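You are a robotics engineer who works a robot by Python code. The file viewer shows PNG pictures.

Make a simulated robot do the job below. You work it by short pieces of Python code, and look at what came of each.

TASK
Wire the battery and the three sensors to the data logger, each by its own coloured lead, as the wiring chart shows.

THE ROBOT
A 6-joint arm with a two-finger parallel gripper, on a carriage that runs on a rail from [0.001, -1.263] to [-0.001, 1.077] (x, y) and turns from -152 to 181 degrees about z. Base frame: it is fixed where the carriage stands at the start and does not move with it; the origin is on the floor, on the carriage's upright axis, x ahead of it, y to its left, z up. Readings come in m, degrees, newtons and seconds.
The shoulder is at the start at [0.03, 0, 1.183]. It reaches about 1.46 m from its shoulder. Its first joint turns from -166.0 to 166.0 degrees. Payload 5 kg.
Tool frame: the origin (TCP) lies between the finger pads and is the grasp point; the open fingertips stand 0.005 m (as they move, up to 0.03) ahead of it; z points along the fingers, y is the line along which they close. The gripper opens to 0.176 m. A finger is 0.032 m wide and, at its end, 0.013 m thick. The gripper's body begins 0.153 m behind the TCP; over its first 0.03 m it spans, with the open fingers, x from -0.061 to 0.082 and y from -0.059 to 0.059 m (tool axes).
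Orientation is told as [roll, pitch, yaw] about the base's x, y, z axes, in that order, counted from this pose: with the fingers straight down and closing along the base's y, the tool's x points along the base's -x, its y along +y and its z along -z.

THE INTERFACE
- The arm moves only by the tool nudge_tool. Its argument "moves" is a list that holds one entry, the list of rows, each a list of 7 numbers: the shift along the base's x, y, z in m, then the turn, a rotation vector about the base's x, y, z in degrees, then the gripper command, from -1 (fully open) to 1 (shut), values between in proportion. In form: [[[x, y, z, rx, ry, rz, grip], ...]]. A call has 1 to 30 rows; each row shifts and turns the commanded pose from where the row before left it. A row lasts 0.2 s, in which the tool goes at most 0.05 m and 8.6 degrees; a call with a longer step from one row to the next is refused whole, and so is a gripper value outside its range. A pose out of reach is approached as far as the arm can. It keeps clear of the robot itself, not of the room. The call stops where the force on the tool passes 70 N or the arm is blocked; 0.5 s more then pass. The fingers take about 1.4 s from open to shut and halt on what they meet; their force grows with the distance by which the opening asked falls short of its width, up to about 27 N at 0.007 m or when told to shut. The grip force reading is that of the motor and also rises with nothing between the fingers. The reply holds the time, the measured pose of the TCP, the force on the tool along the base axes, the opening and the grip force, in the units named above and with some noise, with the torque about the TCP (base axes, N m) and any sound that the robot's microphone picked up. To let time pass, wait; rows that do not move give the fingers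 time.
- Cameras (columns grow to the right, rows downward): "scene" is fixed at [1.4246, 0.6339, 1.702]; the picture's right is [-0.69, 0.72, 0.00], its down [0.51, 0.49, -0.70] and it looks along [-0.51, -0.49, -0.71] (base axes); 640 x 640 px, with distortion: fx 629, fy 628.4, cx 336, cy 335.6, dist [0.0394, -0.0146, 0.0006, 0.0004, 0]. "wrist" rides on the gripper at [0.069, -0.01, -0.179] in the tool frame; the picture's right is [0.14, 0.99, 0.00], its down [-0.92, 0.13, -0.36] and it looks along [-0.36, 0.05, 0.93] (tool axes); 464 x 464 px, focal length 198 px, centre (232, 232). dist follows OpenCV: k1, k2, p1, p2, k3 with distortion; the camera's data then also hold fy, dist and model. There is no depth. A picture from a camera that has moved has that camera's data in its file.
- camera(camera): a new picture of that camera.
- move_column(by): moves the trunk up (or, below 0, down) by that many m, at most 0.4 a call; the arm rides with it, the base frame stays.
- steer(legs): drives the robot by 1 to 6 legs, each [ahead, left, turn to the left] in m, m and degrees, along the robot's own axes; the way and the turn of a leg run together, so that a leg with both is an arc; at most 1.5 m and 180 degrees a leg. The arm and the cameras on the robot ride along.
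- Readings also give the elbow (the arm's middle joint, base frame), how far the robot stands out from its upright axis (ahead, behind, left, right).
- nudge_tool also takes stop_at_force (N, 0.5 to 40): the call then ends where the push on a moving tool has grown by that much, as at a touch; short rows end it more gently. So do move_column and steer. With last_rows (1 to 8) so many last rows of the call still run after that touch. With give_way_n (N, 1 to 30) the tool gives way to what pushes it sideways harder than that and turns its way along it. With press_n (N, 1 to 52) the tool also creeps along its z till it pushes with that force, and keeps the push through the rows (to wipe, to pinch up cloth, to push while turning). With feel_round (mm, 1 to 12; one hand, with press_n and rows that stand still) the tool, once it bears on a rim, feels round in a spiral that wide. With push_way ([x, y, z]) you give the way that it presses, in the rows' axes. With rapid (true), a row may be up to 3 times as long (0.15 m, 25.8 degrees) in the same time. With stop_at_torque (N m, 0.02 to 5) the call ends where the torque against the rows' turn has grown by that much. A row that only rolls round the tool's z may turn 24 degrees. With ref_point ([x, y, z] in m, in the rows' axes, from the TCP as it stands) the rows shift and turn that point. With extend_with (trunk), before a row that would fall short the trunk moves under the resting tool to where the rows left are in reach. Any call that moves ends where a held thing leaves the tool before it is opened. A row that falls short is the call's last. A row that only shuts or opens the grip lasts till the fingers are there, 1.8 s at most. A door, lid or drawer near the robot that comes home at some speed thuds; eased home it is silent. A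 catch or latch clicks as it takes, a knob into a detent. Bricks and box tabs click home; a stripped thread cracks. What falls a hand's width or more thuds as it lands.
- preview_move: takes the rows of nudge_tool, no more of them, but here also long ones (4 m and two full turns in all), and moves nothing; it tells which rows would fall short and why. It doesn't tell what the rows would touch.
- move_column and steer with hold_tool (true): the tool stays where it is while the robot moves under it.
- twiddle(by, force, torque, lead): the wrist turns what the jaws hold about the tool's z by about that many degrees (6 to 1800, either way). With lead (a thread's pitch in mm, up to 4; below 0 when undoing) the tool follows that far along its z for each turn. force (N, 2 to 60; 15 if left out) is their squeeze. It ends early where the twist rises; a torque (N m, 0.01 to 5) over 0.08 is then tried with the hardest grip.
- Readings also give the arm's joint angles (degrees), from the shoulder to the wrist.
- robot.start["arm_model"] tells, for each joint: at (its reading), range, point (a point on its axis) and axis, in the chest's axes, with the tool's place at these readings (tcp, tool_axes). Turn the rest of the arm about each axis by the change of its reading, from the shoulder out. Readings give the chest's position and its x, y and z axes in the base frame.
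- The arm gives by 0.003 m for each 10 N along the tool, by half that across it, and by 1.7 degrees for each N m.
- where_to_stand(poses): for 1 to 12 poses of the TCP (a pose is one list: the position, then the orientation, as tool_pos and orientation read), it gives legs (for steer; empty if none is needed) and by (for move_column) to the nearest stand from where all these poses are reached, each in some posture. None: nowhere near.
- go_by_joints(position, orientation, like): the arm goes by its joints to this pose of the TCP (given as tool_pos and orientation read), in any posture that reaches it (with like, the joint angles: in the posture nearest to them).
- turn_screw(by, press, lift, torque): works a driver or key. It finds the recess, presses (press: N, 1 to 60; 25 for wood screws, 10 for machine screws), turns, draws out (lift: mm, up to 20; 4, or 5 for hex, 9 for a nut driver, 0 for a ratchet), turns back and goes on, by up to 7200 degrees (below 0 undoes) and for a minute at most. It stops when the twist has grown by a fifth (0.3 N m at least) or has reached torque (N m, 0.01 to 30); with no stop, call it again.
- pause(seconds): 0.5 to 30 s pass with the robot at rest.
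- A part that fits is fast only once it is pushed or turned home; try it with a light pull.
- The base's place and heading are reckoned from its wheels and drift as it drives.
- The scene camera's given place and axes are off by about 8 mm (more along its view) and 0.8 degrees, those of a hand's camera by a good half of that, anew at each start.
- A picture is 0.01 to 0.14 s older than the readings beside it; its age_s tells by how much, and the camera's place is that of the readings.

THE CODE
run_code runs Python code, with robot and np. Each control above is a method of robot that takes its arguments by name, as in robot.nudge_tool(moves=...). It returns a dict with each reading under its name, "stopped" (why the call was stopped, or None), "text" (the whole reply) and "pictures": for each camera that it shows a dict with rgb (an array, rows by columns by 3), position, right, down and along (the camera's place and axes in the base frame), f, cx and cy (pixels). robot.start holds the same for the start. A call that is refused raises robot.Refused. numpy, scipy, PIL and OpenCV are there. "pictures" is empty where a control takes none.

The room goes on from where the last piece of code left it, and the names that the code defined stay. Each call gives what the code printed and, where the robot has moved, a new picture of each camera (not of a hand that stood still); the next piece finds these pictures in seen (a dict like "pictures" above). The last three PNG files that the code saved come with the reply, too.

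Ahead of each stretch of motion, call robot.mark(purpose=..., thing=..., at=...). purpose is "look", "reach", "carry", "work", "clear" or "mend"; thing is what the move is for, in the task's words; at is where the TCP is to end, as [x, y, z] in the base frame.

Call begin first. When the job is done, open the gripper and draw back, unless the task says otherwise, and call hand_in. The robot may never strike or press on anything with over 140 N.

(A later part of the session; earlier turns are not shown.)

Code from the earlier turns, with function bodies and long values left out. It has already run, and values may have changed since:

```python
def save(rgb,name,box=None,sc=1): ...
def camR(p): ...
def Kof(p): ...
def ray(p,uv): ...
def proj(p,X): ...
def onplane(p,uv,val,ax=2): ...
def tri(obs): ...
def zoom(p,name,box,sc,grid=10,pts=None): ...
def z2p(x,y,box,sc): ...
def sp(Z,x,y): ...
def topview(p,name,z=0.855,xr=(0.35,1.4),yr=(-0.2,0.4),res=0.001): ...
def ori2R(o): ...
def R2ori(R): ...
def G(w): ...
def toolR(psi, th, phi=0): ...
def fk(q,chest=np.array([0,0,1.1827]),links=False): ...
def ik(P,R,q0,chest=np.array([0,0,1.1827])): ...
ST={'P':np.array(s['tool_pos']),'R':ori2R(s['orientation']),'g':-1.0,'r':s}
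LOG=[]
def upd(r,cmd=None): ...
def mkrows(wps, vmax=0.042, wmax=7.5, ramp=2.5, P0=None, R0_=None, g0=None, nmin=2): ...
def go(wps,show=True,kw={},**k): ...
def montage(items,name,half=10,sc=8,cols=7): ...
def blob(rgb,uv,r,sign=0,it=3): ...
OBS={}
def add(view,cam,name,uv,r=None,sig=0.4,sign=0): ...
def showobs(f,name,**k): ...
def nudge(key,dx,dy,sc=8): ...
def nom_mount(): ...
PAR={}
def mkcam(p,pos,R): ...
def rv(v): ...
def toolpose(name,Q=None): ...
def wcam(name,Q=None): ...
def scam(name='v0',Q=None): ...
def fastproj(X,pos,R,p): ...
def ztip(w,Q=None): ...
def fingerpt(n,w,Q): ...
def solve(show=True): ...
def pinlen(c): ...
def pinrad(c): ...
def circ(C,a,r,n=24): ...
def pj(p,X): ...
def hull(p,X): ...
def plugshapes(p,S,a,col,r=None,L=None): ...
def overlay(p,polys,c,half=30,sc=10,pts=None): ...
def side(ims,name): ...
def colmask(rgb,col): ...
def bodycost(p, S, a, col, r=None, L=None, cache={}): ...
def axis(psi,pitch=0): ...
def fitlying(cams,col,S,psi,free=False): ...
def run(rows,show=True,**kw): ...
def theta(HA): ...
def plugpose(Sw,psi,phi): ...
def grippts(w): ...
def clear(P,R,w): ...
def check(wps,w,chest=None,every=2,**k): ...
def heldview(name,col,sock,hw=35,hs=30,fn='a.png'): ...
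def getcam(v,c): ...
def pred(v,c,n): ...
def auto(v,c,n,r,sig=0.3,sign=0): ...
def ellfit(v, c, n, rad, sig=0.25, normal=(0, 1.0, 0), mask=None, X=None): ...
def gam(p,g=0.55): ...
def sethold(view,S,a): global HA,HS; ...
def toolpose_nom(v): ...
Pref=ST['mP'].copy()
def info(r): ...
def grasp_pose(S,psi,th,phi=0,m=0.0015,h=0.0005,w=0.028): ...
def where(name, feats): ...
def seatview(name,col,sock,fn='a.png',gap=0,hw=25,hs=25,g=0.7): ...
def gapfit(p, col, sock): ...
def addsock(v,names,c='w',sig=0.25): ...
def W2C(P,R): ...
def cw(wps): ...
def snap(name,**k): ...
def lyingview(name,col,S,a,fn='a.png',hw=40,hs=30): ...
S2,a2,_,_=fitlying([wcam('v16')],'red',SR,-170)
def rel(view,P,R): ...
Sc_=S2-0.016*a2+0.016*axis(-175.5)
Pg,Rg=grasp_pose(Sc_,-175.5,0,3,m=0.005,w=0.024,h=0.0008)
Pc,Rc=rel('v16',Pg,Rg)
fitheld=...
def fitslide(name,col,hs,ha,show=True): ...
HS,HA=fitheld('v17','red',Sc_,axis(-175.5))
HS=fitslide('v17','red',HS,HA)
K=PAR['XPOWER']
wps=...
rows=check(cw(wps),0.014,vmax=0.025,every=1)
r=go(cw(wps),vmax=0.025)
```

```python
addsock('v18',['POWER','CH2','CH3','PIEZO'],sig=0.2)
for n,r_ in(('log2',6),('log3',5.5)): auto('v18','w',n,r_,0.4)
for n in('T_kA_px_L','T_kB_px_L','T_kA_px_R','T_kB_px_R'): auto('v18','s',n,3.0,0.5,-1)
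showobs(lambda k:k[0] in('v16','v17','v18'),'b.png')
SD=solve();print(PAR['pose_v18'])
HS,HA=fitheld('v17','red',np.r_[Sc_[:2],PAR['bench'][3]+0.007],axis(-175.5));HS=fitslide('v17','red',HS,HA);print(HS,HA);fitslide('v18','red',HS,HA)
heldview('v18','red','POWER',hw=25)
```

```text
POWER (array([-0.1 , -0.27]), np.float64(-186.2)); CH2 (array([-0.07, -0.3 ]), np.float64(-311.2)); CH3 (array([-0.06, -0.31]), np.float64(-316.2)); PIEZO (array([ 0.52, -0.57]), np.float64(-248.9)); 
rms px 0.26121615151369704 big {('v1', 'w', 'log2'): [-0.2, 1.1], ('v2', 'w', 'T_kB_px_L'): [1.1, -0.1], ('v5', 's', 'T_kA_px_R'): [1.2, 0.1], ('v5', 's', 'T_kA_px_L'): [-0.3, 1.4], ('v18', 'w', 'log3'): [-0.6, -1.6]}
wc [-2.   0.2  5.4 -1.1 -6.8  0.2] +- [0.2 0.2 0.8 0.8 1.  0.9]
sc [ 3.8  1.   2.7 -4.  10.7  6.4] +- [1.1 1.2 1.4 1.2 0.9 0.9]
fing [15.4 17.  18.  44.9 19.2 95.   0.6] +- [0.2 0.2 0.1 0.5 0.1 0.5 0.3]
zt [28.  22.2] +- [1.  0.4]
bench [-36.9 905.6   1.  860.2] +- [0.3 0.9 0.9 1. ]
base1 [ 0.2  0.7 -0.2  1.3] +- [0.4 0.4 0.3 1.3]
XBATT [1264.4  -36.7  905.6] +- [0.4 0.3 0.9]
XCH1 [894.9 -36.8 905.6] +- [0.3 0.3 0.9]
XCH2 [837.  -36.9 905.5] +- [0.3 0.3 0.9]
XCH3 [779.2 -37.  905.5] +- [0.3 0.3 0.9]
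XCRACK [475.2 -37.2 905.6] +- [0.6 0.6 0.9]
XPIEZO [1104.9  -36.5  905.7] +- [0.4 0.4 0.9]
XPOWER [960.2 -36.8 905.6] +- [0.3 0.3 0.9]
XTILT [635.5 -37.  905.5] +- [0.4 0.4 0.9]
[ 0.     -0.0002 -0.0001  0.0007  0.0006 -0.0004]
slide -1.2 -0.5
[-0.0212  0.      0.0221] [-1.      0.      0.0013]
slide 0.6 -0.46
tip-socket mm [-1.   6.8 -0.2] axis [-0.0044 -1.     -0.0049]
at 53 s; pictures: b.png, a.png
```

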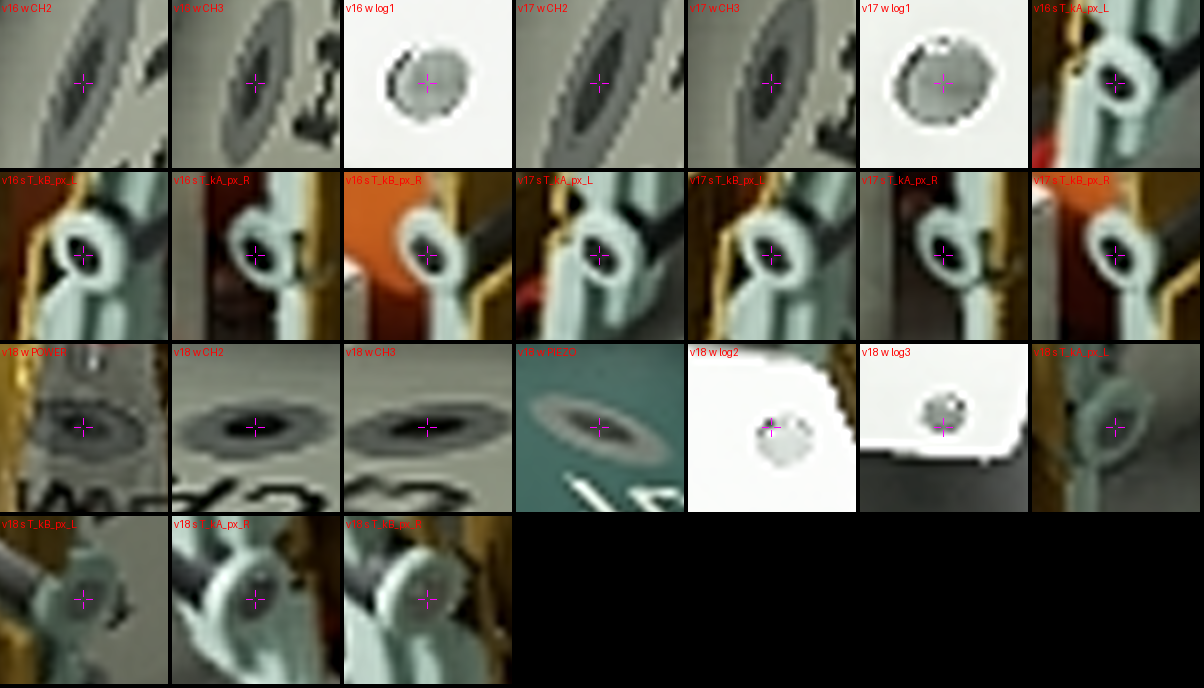

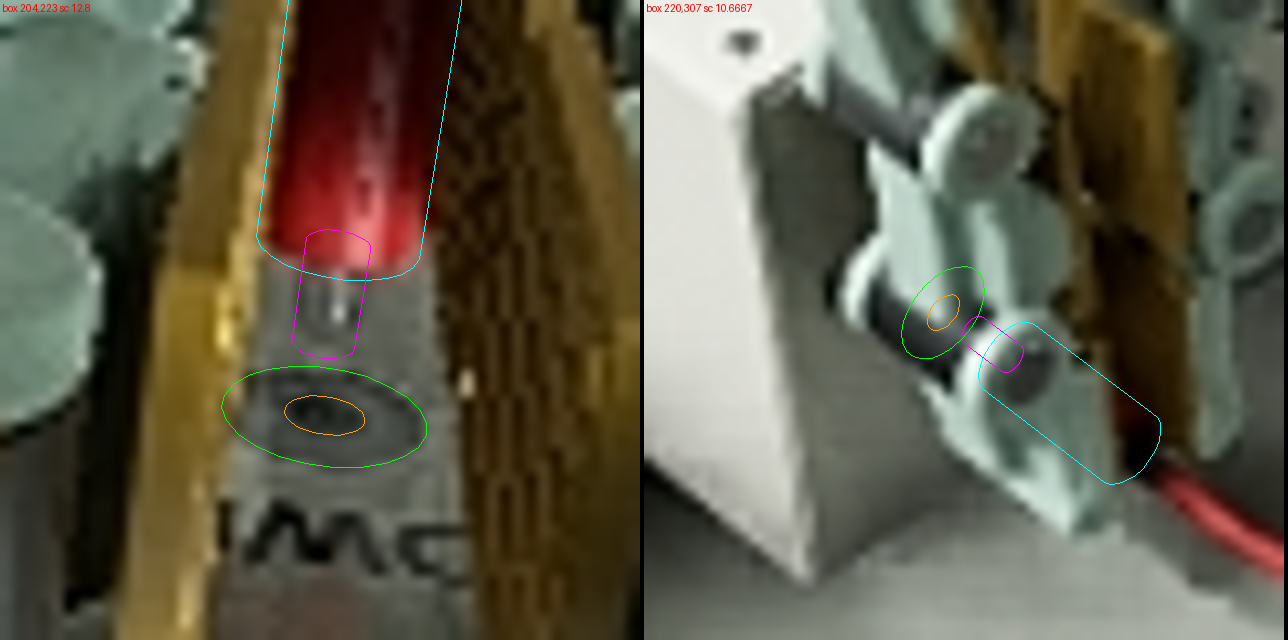

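```python
del OBS[('v18','w','log3')];del OBS[('v18','w','log2')]
def insert(view,col,sock,enter=0.004,fmax=16,step=0.0015):
    global Pref,out0
    P,R=toolpose(view);Sw=P+R@HS;a=R@HA;K=PAR['X'+sock];T=Sw+a*pinlen(col);e=T-K;out0=e[1]
    tgt=axis(-90+np.degrees(PAR['bench'][2]));dr=np.cross(a,tgt)   # small turn about the tip
    dP=np.array([-e[0],0,-e[2]])+np.cross(dr,P-T);Pref=ST['mP']+dP*[0,1,0]
    print('offset mm',(e*1000).round(1),'turn',np.degrees(dr).round(2))
    d1=max(e[1]-0.003,0.0005);g=1.0
    rows=[list(np.r_[dP/3+tgt*d1/3,np.degrees(dr)/3,g])]*3
    d2=e[1]-d1+enter;n=int(np.ceil(d2/0.0012));rows+=[list(np.r_[tgt*d2/n,0,0,0,g])]*n
    r=run(rows,show=False,stop_at_force=6);dep=lambda:round((Pref[1]-ST['mP'][1]-out0)*1000,1)
    print('entered',dep(),r['ft_force'],info(r))
    if r['stopped'] and dep()<2.5: return False
    d3=pinlen(col)-enter+0.016;n=int(np.ceil(d3/step))
    r=run([list(np.r_[tgt*d3/n,0,0,0,g])]*n,show=False,stop_at_force=fmax)
    print('depth',dep(),r['ft_force'],r['ft_torque'],info(r));return True
robot.mark(purpose='work',thing='red plug into POWER',at=(ST['P']+[0.001,-0.017,0]).tolist())
ok=insert('v18','red','POWER')
v=snap('v19');heldview('v19','red','POWER',hw=25)
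def depthnow(name,col,sock,feats):
    addsock(name,feats,sig=0.2);solve(False);P,R=toolpose(name);hs=fitslide(name,col,HS,HA);print('shoulder-face mm',((P+R@HS-PAR['X'+sock])*1000).round(1))
depthnow('v19','red','POWER',['CH2','CH3','PIEZO'])
```

```text
offset mm [-1.   6.8 -0.2] turn [-0.28 -0.    0.31]
entered 1.7 [0.9, 3.0, 0.5] []
depth 10.0 [1.8, 5.6, 1.1] [0.21, 0.01, 0.04] ['heard: snap', "stopped in row 12: the force on the tool changed by as much as was asked; the commanded pose now lies on the row's line, as far along as the tool got"]
tip-socket mm [ 1.5 -9.8 -0.1] axis [ 0.0042 -1.     -0.0062]
CH2 (array([ 1.46, -0.16]), np.float64(-291.4)); CH3 (array([ 1.6 , -0.08]), np.float64(-306.5)); PIEZO (array([ 1.42, -0.45]), np.float64(-213.5)); 
slide 0.8 -0.36
shoulder-face mm [ 0.2 -0.7  0.5]
at 59 s; pictures: scene, wrist, a.png
```

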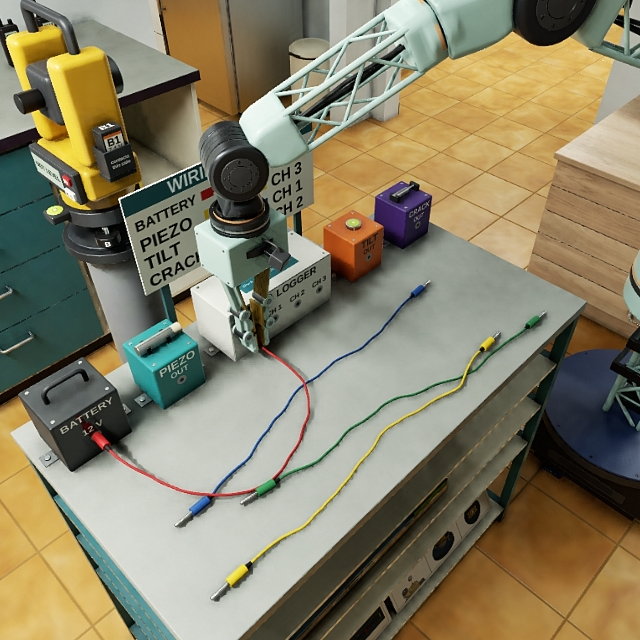

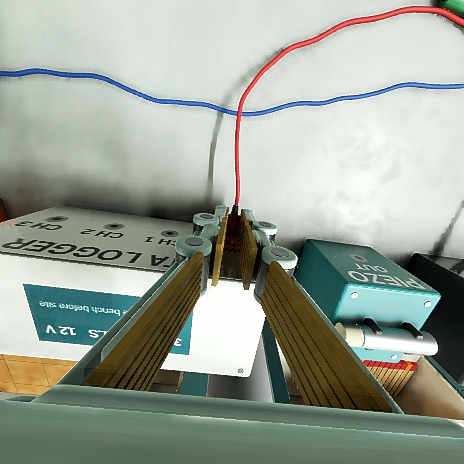

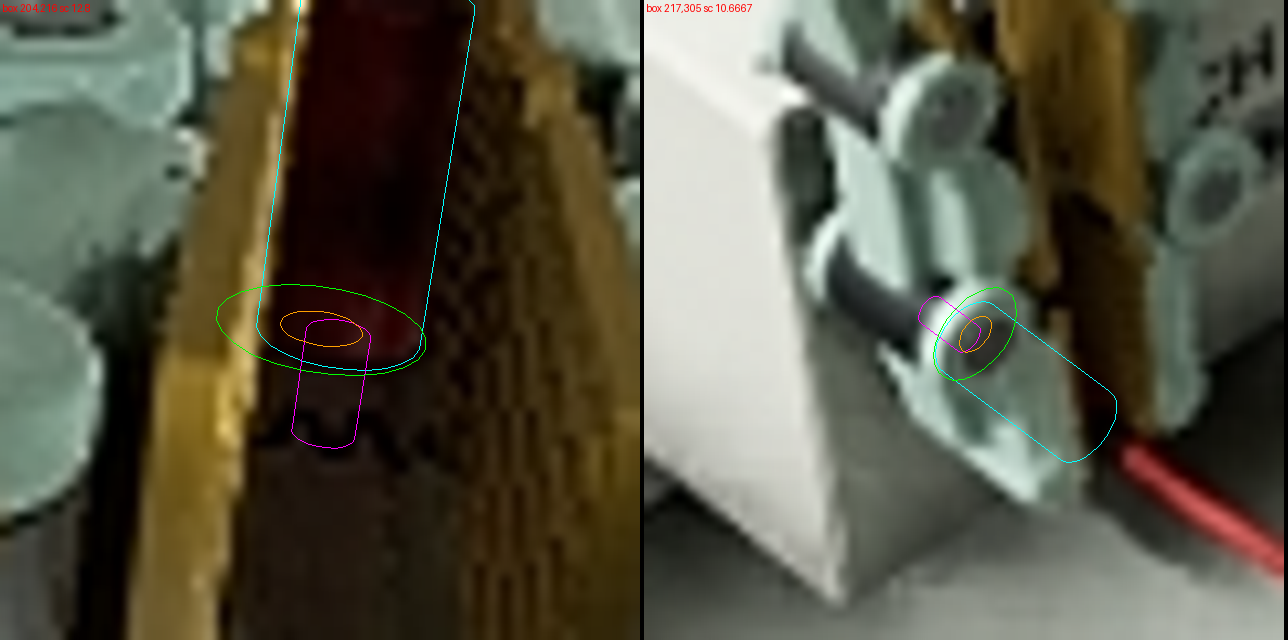

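```python
for L in LOG:
    h=[l for l in L['text'].split('\n') if 'heard' in l]
    if h: print(L['time'],L['tool_pos'],h)
topview(scam('v19'),'b.png',z=0.865,res=0.0008)
topview(scam('v19'),'c.png',z=0.867,xr=(1.05,1.32),yr=(0.08,0.3),res=0.00025)
SB,aB,_,_=fitlying([scam('v19')],'blue',onplane(scam('v19'),(424,288),0.867),-178)
SG,aG,_,_=fitlying([scam('v19')],'green',onplane(scam('v19'),(538,318),0.867),178)
SY,aY,_,_=fitlying([scam('v19')],'yellow',onplane(scam('v19'),(493,338),0.867),-178)
```

```text
21.7 [1.2529, -0.0076, 0.9283] ['heard: snap']
58.6 [0.9611, -0.0164, 0.9274] ['heard: snap']
blue [ 595.71   76.37 -175.72] -0.711
green [512.48 294.26 178.47] -0.586
yellow [ 622.12  265.02 -175.94] -0.5
at 59 s; pictures: b.png, c.png
```

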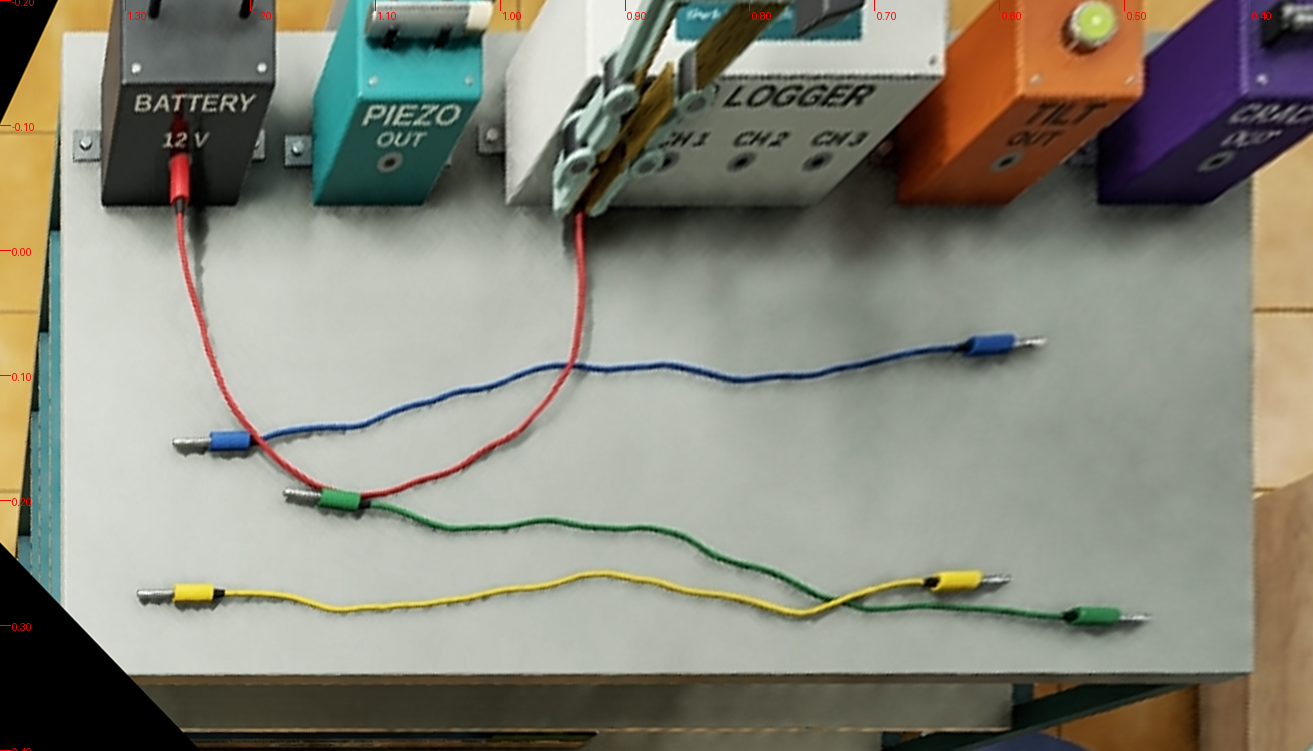

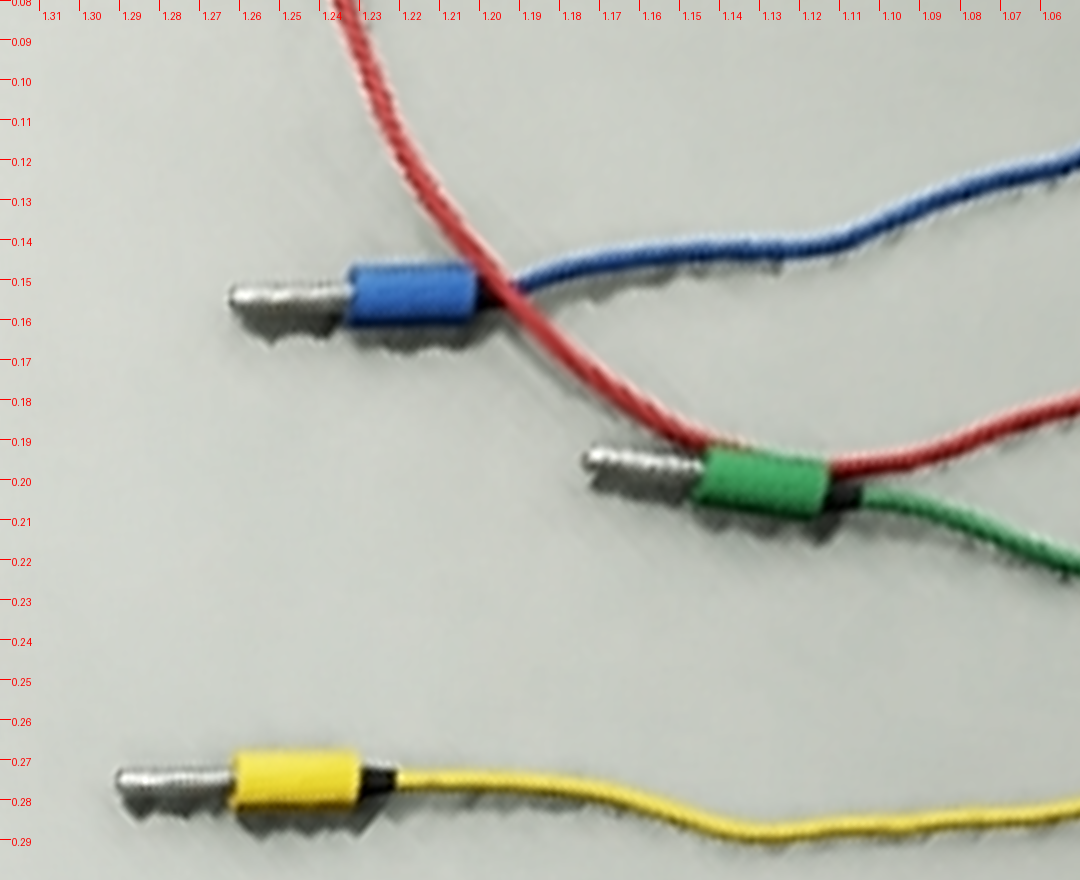

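```python
def release(w=0.027):
    f=ST['r']['ft_force'][1];d=max(f,0)*0.00045+0.002
    r=run([[0,d/2,0,0,0,0,1]]*2+[[0,0,0,0,0,0,1]]*2,show=False);print('pull',r['mean force'],'depth',round((Pref[1]-ST['mP'][1]-out0)*1000,1),info(r))
    return r
r=release()
robot.mark(purpose='clear',thing='red plug in POWER',at=(ST['P']+[0,0.004,0.03]).tolist())
r=run([[0,-0.0005,0,0,0,0,G(0.027)]],show=False)
Pg,Rg=grasp_pose(SB,-175.7,5,0,m=0.004,w=0.028,h=0.0008)
wps=[(ST['P']+[0,0.004,0.03],ST['R'],G(0.027))]+cw([([0.86,0.06,0.99],toolR(-115,2,0),G(0.028)),([0.67,0.08,0.965],toolR(-165,5,0),G(0.028)),(Pg+[0,0,0.022],Rg,G(0.028))])
check(wps,0.028)
robot.mark(purpose='reach',thing='blue lead, plug for the tilt sensor',at=Pg.tolist())
r=go(wps);v=snap('v20')
S2,a2,_,_=fitlying([wcam('v20')],'blue',SB,-176);lyingview('v20','blue',S2,a2,hw=40);seatview('v20','red','POWER','b.png');print(gapfit(scam('v20'),'red','POWER'))
```

```text
pull [4.26, -5.38, -0.23] depth 9.6 []
0 [ 0.961 -0.012  0.928] [26.1 63.  54.5 -0.4 62.4 63.9] 0.0 logger 6 bench 40
2 [ 0.96  -0.007  0.961] [25.8 61.1 54.5 -0.4 64.2 65.5] 0.0 logger 12 bench 73
4 [0.908 0.037 0.985] [24.5 53.4 69.4 -1.6 57.2 81.7] 0.0 logger 46 bench 97
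6 [0.842 0.063 0.99 ] [24.4 47.5 82.2 -2.9 50.7 97.2] 0.0 logger 64 bench 102
8 [0.785 0.072 0.986] [ 25.2  44.1  90.5  -4.   46.8 112.2] 0.0 logger 66 bench 98
10 [0.729 0.078 0.979] [ 26.4  41.6  97.9  -4.8  43.2 126.7] 0.0 logger 67 bench 90
12 [0.673 0.08  0.966] [ 28.1  39.7 104.6  -5.4  39.4 140.6] 0.0 tilt 69 bench 77
14 [0.625 0.078 0.92 ] [ 30.3  40.9 110.7  -5.4  32.6 148.8] 0.0 tilt 69 bench 31
15 [0.618 0.078 0.912] [ 30.6  41.2 111.5  -5.5  31.5 149.9] 0.0 tilt 69 bench 23
time: 64.7 | tool_pos: [0.617, 0.0744, 0.9121] | orientation: [0.0, -4.5, -175.9] | ft_force: [0.9, 0.6, 0.2] | ft_torque: [-0.04, -0.01, -0.04] | grip_width: 0.0279 | grasp_force: 0.0 | joint angles: [31.0, 41.2, 0.0, 111.8, -5.2, 30.9, 149.6]
   cmd [0.6181 0.0777 0.9122] err mm [-1.1 -3.3 -0.1] deg [ 0.04 -0.5  -0.15]
blue [ 596.92   75.88 -175.94] -0.741
[np.float64(-2.1), np.float64(1.0)]
at 65 s; pictures: scene, wrist, a.png, b.png
```

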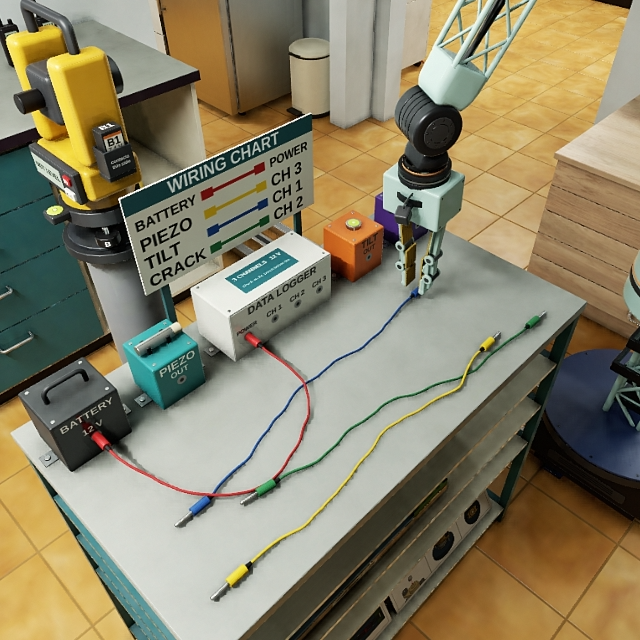

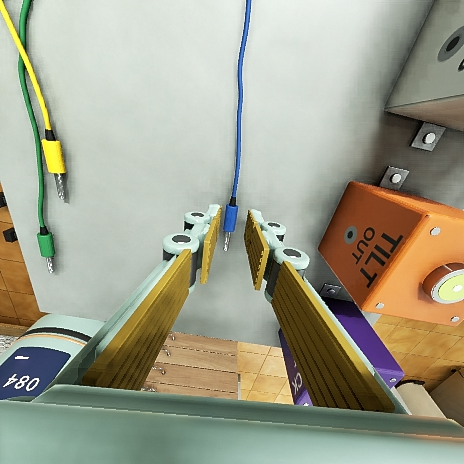

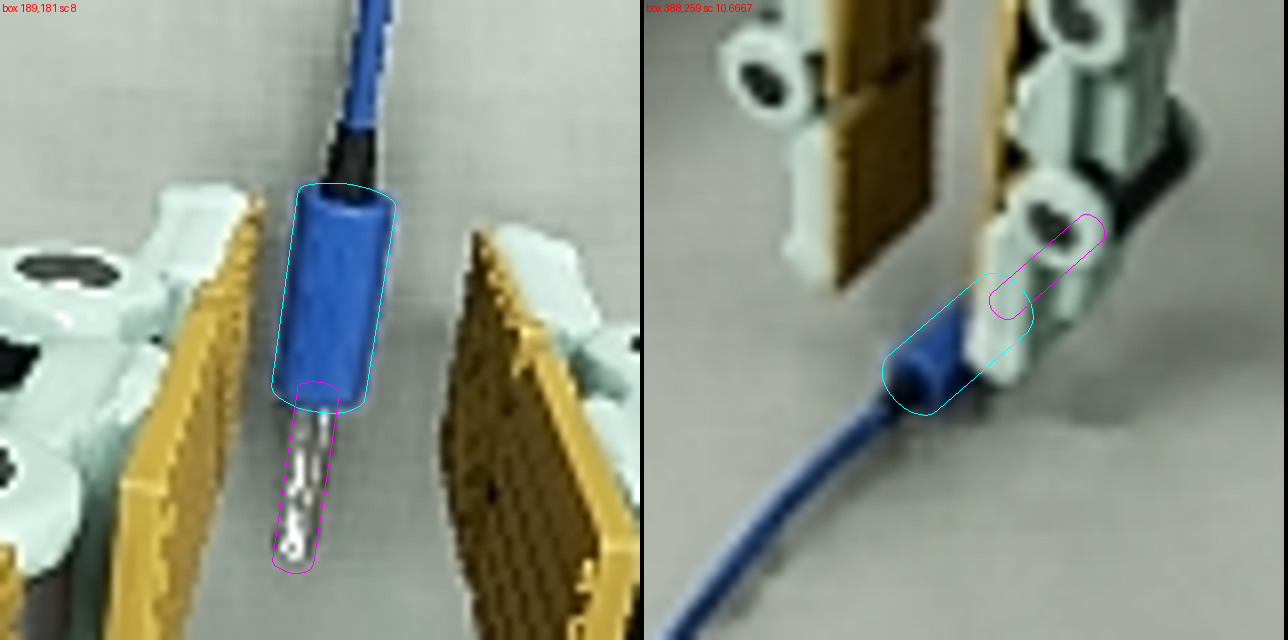

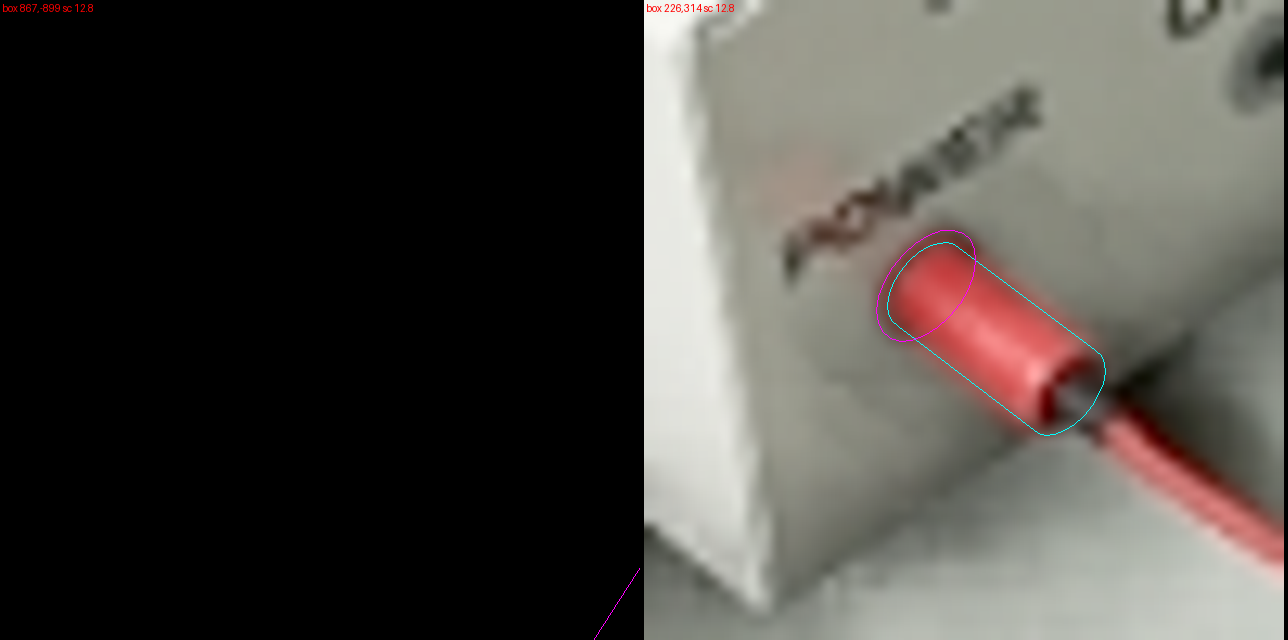

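```python
def resync(view):
    P,R=W2C(*toolpose(view));ST['P']=P;ST['R']=R
def knuck(vv,side_='px',sig=0.35):
    for n in('T_kA_%s_L','T_kB_%s_L','T_kA_%s_R','T_kB_%s_R'): auto(vv,'s',n%side_,3.0,sig,-1)
addsock('v20',['TILT','CH3']);knuck('v20')
for n,r_ in(('tilt1',5.5),('tilt2',7)): auto('v20','w',n,r_,0.5)
showobs(lambda k:k[0]=='v20','c.png');solve(False);print(PAR['pose_v20']);resync('v20')
def grab(view,vnew,col,S,psi,th,m=0.004,w=0.028,h=0.0008,cams=None):
    global HS,HA,SL,aL
    SL,aL,_,_=fitlying(cams or [wcam(view)],col,S,psi);ps=np.degrees(np.arctan2(aL[1],aL[0]))
    Pg,Rg=grasp_pose(SL,ps,th,0,m=m,w=w,h=h);Pc,Rc=rel(view,Pg,Rg);print('shift',((Pc-ST['P'])*1000).round(1))
    Pm=Pc+[0,0,0.009]
    r=go([(Pm,Rc,G(w)),(Pc,Rc,G(w))],vmax=0.005,ramp=2,kw={'stop_at_force':4})
    if r['stopped'] and ST['P'][2]-Pc[2]>0.002: return False
    r=run([[0,0,0,0,0,0,1.0]]);snap(vnew)
    HS,HA=fitheld(vnew,col,SL,aL);HS=fitslide(vnew,col,HS,HA);print(HS,HA)
    P_,R_=toolpose(vnew);lyingview(vnew,col,P_+R_@HS,R_@HA,hw=32);return True
grab('v20','v21','blue',S2,-176,5)
```

```text
TILT (array([1.26, 0.2 ]), np.float64(-252.9)); CH3 (array([ 2.31, -0.6 ]), np.float64(-264.4)); 
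[-0.0001  0.0005 -0.0005  0.0003  0.0003  0.0001]
blue [ 596.99   76.61 -175.91] -0.743
shift [  2.2   3.  -21. ]
time: 66.3 | tool_pos: [0.6205, 0.0808, 0.8901] | orientation: [0.3, -5.2, -175.8] | ft_force: [0.2, 0.0, -0.2] | ft_torque: [0.0, 0.05, -0.01] | grip_width: 0.0279 | grasp_force: 0.1 | joint angles: [30.3, 42.9, 0.0, 111.8, -6.4, 29.6, 151.3]
   cmd [0.6194 0.0777 0.8903] err mm [ 1.1  3.1 -0.2] deg [-0.31  0.18  0.16]
time: 67.1 | tool_pos: [0.6208, 0.0805, 0.8904] | orientation: [0.3, -5.2, -175.8] | ft_force: [0.7, 0.7, 0.4] | mean force: [-0.11, -0.13, -0.13] | ft_torque: [-0.01, -0.01, -0.02] | grip_width: 0.0138 | grasp_force: 26.7 | joint angles: [30.3, 42.9, 0.0, 111.8, -6.4, 29.6, 151.3]
   cmd [0.6194 0.0777 0.8903] err mm [1.4 2.8 0.1] deg [-0.31  0.18  0.16]
slide -1.2 -0.71
[-0.0204  0.      0.0248] [-0.996   0.      0.0897]
at 67 s; pictures: scene, wrist, c.png, a.png
```

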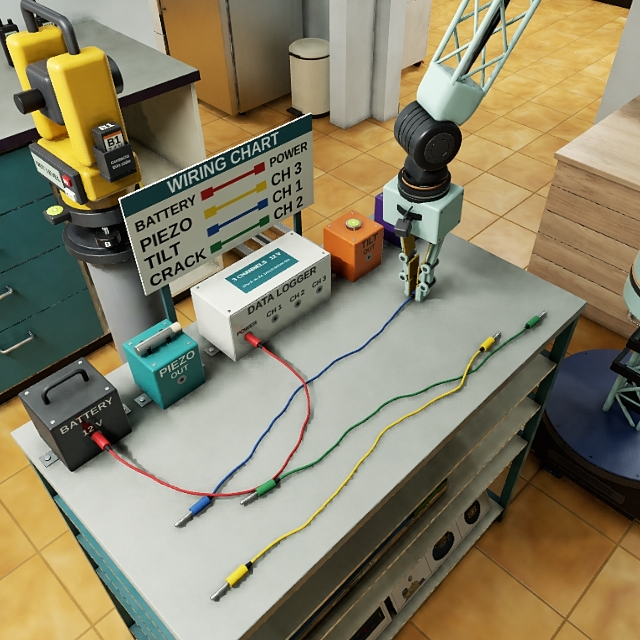

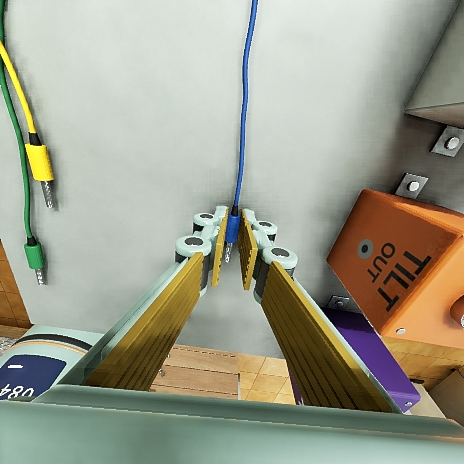

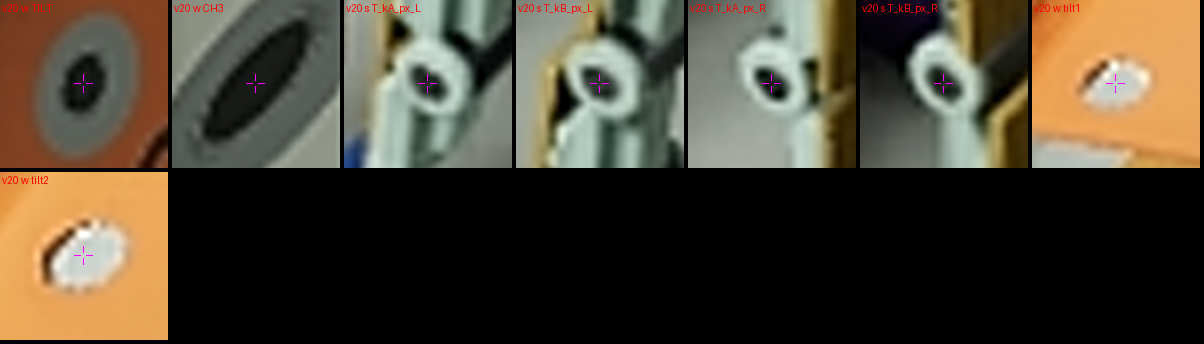

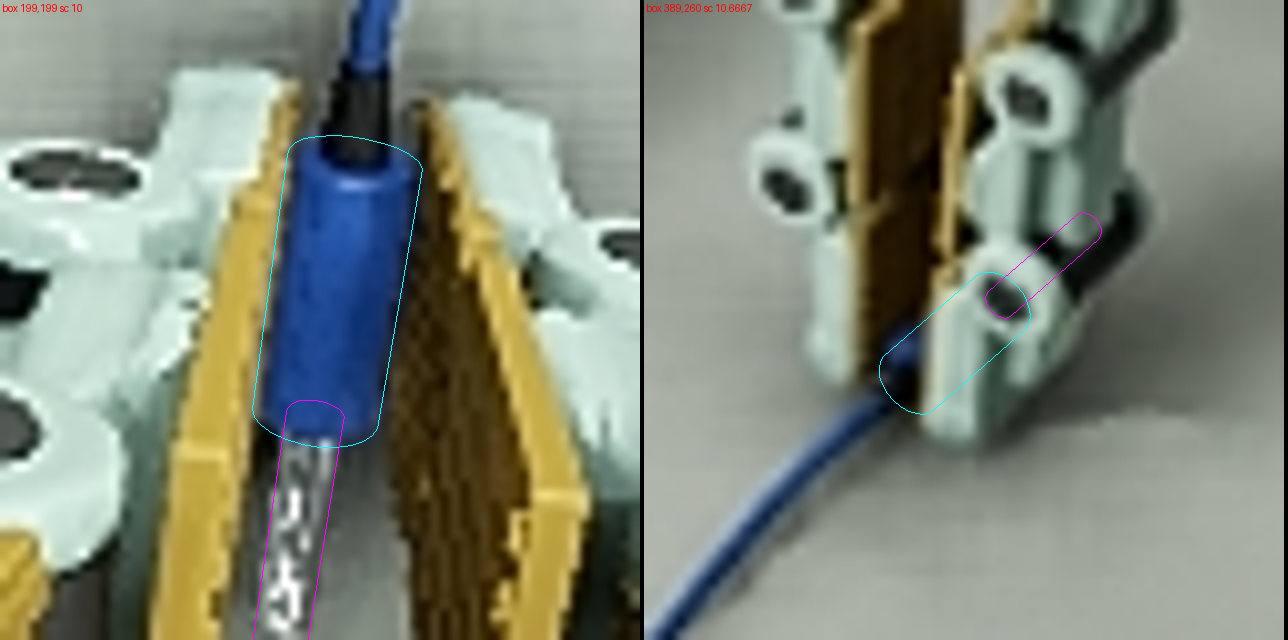

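```python
ST['P']=ST['P']+[0.0009,0.003,0.0009];ST['R']=rv(np.radians([-0.04,0.4,0.15]))@ST['R']
addsock('v21',['TILT']);knuck('v21');solve(False);print(PAR['pose_v21'])
SL[2]=PAR['bench'][3]+0.007;HS,HA=fitheld('v21','blue',SL,aL);HS=fitslide('v21','blue',HS,HA);print(HS,HA)
K=PAR['XTILT']
robot.mark(purpose='carry',thing='blue lead, drawn out from under the red lead on the way to the tilt sensor',at=plugpose(K,-90,0)[0].tolist())
wps=cw([(*plugpose([0.585,0.08,0.885],-176,0),1),(*plugpose([0.49,0.08,0.91],-176,0),1)])
r=go(wps,vmax=0.012,kw={'stop_at_force':3});v=snap('v22')
topview(scam('v22'),'b.png',z=0.865,res=0.0008)
```

```text
TILT (array([-0.97, -1.17]), np.float64(-266.7)); 
[-0.0003 -0.0004  0.0007 -0.     -0.0002 -0.0002]
slide -0.3 -0.7
[-0.0208  0.      0.0257] [-0.996   0.      0.0895]
time: 72.6 | tool_pos: [0.5118, 0.0797, 0.9334] | orientation: [0.3, -5.2, -175.8] | ft_force: [-0.6, -0.5, -0.1] | ft_torque: [-0.01, 0.01, 0.01] | grip_width: 0.0138 | grasp_force: 26.7 | joint angles: [35.2, 35.4, 0.0, 123.2, -8.2, 25.4, 148.2]
   cmd [0.5131 0.0813 0.9338] err mm [-1.3 -1.6 -0.4] deg [-0.3   0.04  0.28]
at 73 s; pictures: scene, wrist, b.png
```

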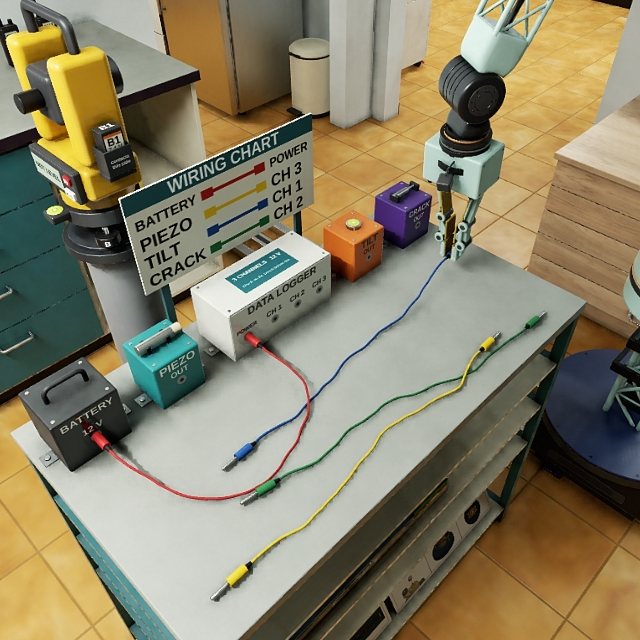

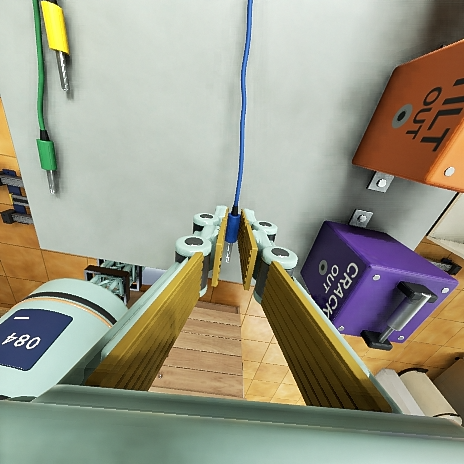

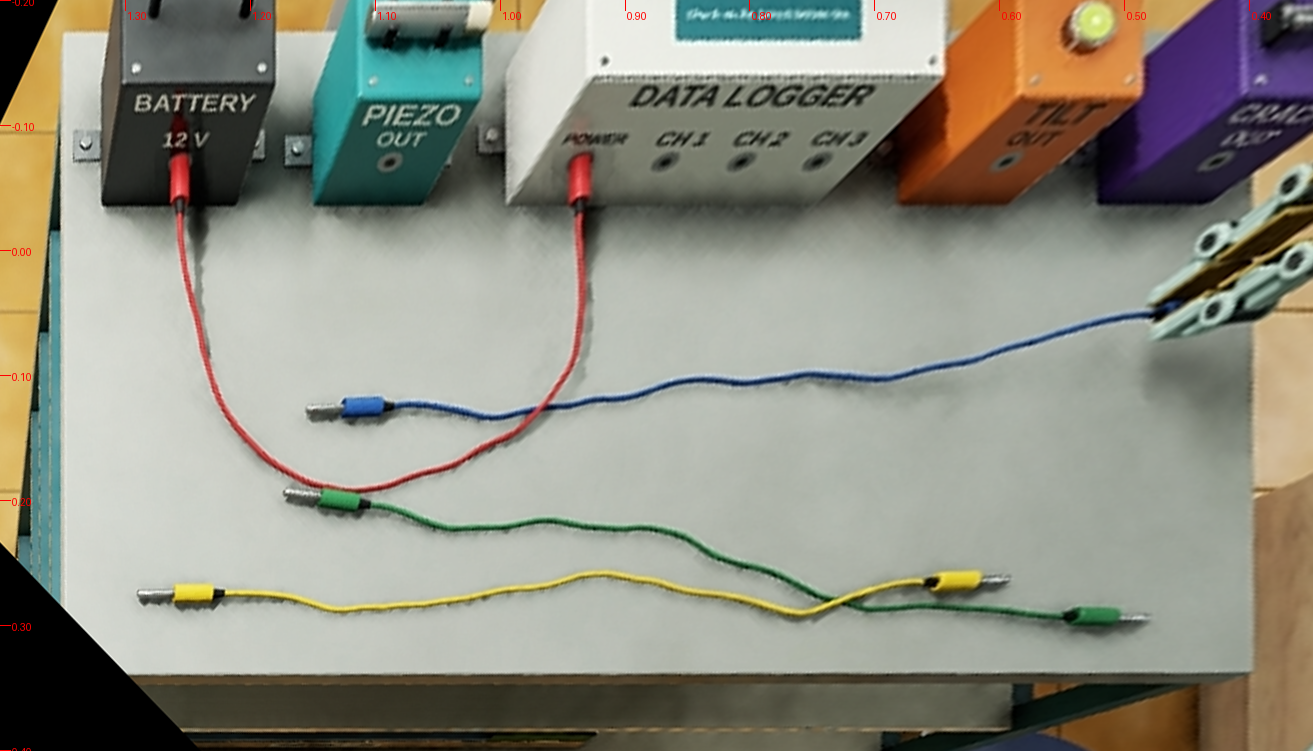

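```python
addsock('v22',['TILT','CRACK'])
wps=cw([(*plugpose([0.40,0.075,0.95],-170,0),1),(*plugpose([0.325,0.05,0.985],-135,0),1)])
check(wps,0.014,vmax=0.02,every=4)
r=go(wps,vmax=0.02);v=snap('v23')
topview(scam('v23'),'b.png',z=0.865,res=0.0008)
```

```text
TILT (array([1.26, 1.25]), np.float64(-277.9)); CRACK (array([1.12, 0.76]), np.float64(-361.7)); 
0 [0.513 0.081 0.934] [ 35.2  35.4 123.   -7.5  25.8 147.7] 0.0 crack 79 bench 46
4 [0.461 0.08  0.957] [ 38.1  31.5 127.8  -8.8  24.5 142.7] 0.0 crack 77 bench 69
8 [0.391 0.076 0.988] [ 42.7  26.1 134.  -12.4  22.5 125.3] 0.0 crack 87 bench 100
12 [0.341 0.066 1.009] [ 47.1  22.1 137.9 -14.9  20.4 101.9] 0.0 crack 111 bench 123
time: 75.5 | tool_pos: [0.3407, 0.0646, 1.0077] | orientation: [-0.1, -5.2, -134.9] | ft_force: [0.9, -0.1, -1.1] | ft_torque: [0.01, -0.01, 0.0] | grip_width: 0.0138 | grasp_force: 26.7 | joint angles: [47.2, 22.2, 0.0, 138.0, -14.9, 20.2, 101.9]
   cmd [0.3414 0.0661 1.0088] err mm [-0.7 -1.5 -1.1] deg [0.03 0.12 0.14]
at 75 s; pictures: scene, wrist, b.png
```

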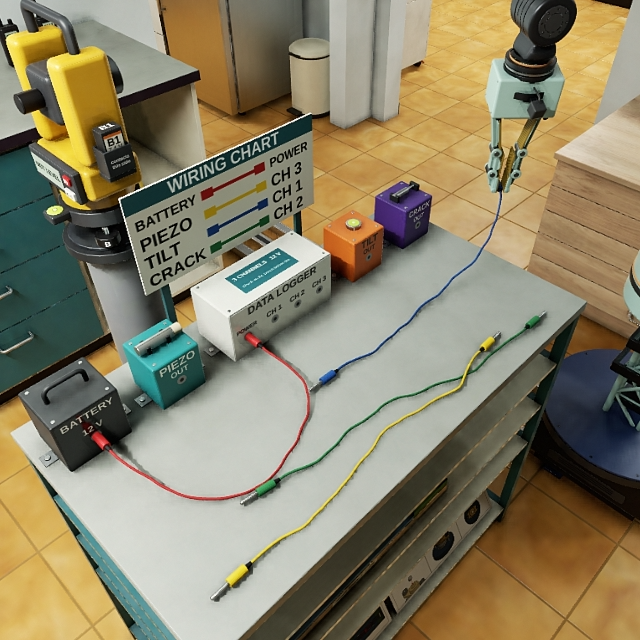

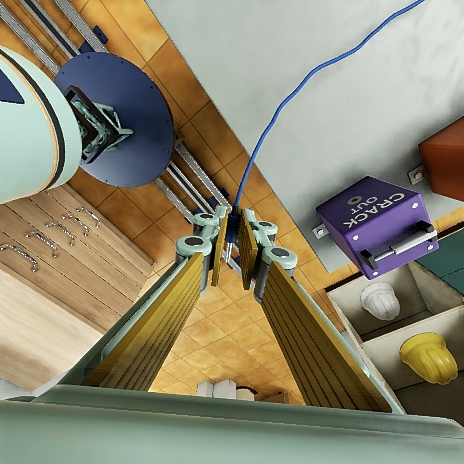

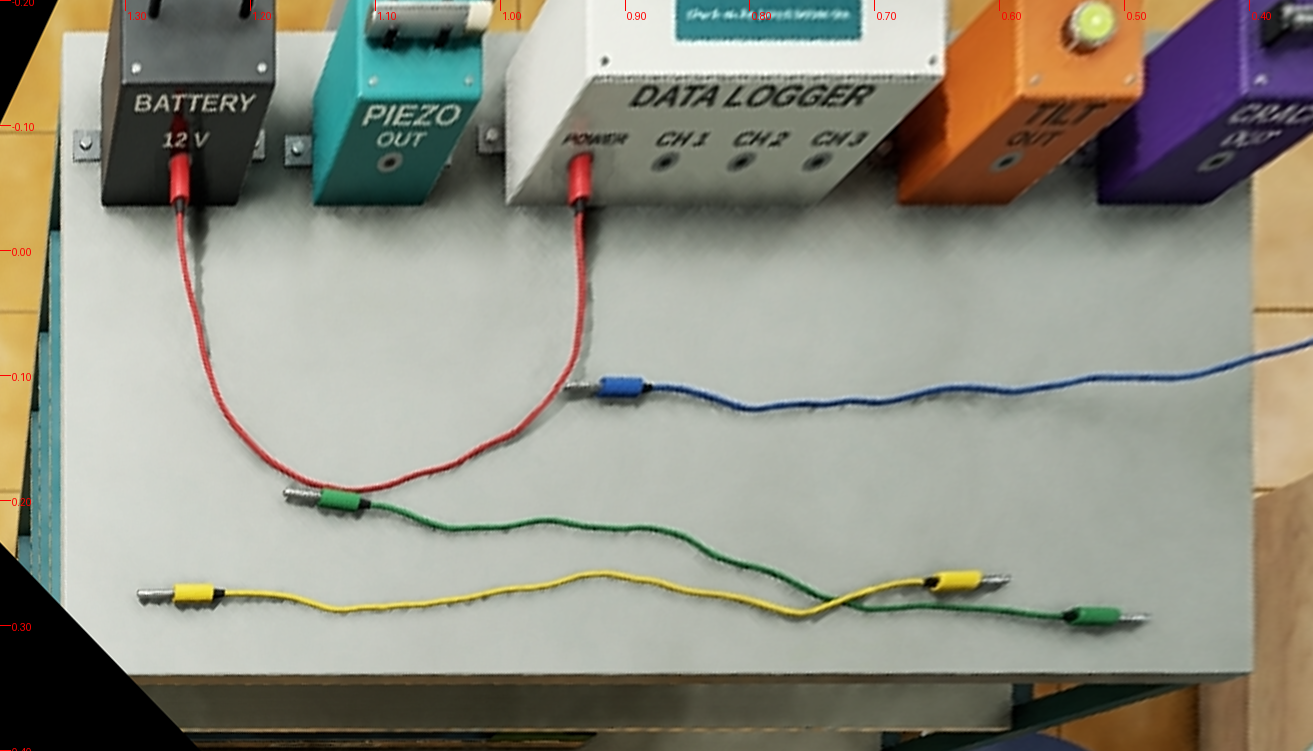

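```python
addsock('v23',['CRACK']);solve(False);K=PAR['XTILT']
wps=cw([(*plugpose([0.41,0.035,0.965],-105,0),1),(*plugpose([0.53,0.03,0.93],-90,0),1),(*plugpose([0.622,0.018,0.908],-90,0),1),(*plugpose(K+[0,0.038,0],-90,0),1)])
check(wps,0.014,vmax=0.022,every=4,ramp=4)
robot.mark(purpose='carry',thing='blue lead, plug for the tilt sensor',at=plugpose(K,-90,0)[0].tolist())
r=go(wps,vmax=0.022,ramp=4);v=snap('v24')
heldview('v24','blue','TILT',hw=35);topview(scam('v24'),'b.png',z=0.865,res=0.0008)
```

```text
CRACK (array([-0.14,  0.37]), np.float64(-343.9)); 
0 [0.341 0.066 1.009] [ 47.1  22.1 137.9 -14.9  20.4 101.9] 0.0 crack 111 bench 123
4 [0.38  0.06  0.999] [ 44.6  24.2 135.6 -15.   19.4  88.8] 0.0 crack 81 bench 111
8 [0.457 0.055 0.976] [ 39.9  28.8 130.1 -13.7  19.   72.5] 0.0 crack 71 bench 88
12 [0.538 0.052 0.952] [ 35.6  33.7 123.  -11.9  20.7  65.5] 0.0 crack 71 bench 64
16 [0.618 0.042 0.933] [ 32.4  38.7 114.  -10.3  24.9  66.9] 0.0 tilt 60 bench 45
19 [0.635 0.023 0.929] [ 32.9  40.2 110.7  -9.6  26.7  65.6] 0.0 tilt 42 bench 41
time: 79.6 | tool_pos: [0.6352, 0.0236, 0.928] | orientation: [0.2, -5.1, -90.0] | ft_force: [0.2, 0.6, 0.2] | ft_torque: [0.0, -0.02, -0.02] | grip_width: 0.0138 | grasp_force: 26.4 | joint angles: [33.0, 40.2, 0.0, 110.9, -9.4, 26.2, 65.4]
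   cmd [0.6355 0.0232 0.929 ] err mm [-0.3  0.4 -1. ] deg [ 0.04 -0.2   0.03]
tip-socket mm [ 0.6  7.4 -0.8] axis [ 0.0002 -1.     -0.0009]
at 80 s; pictures: scene, wrist, a.png, b.png
```

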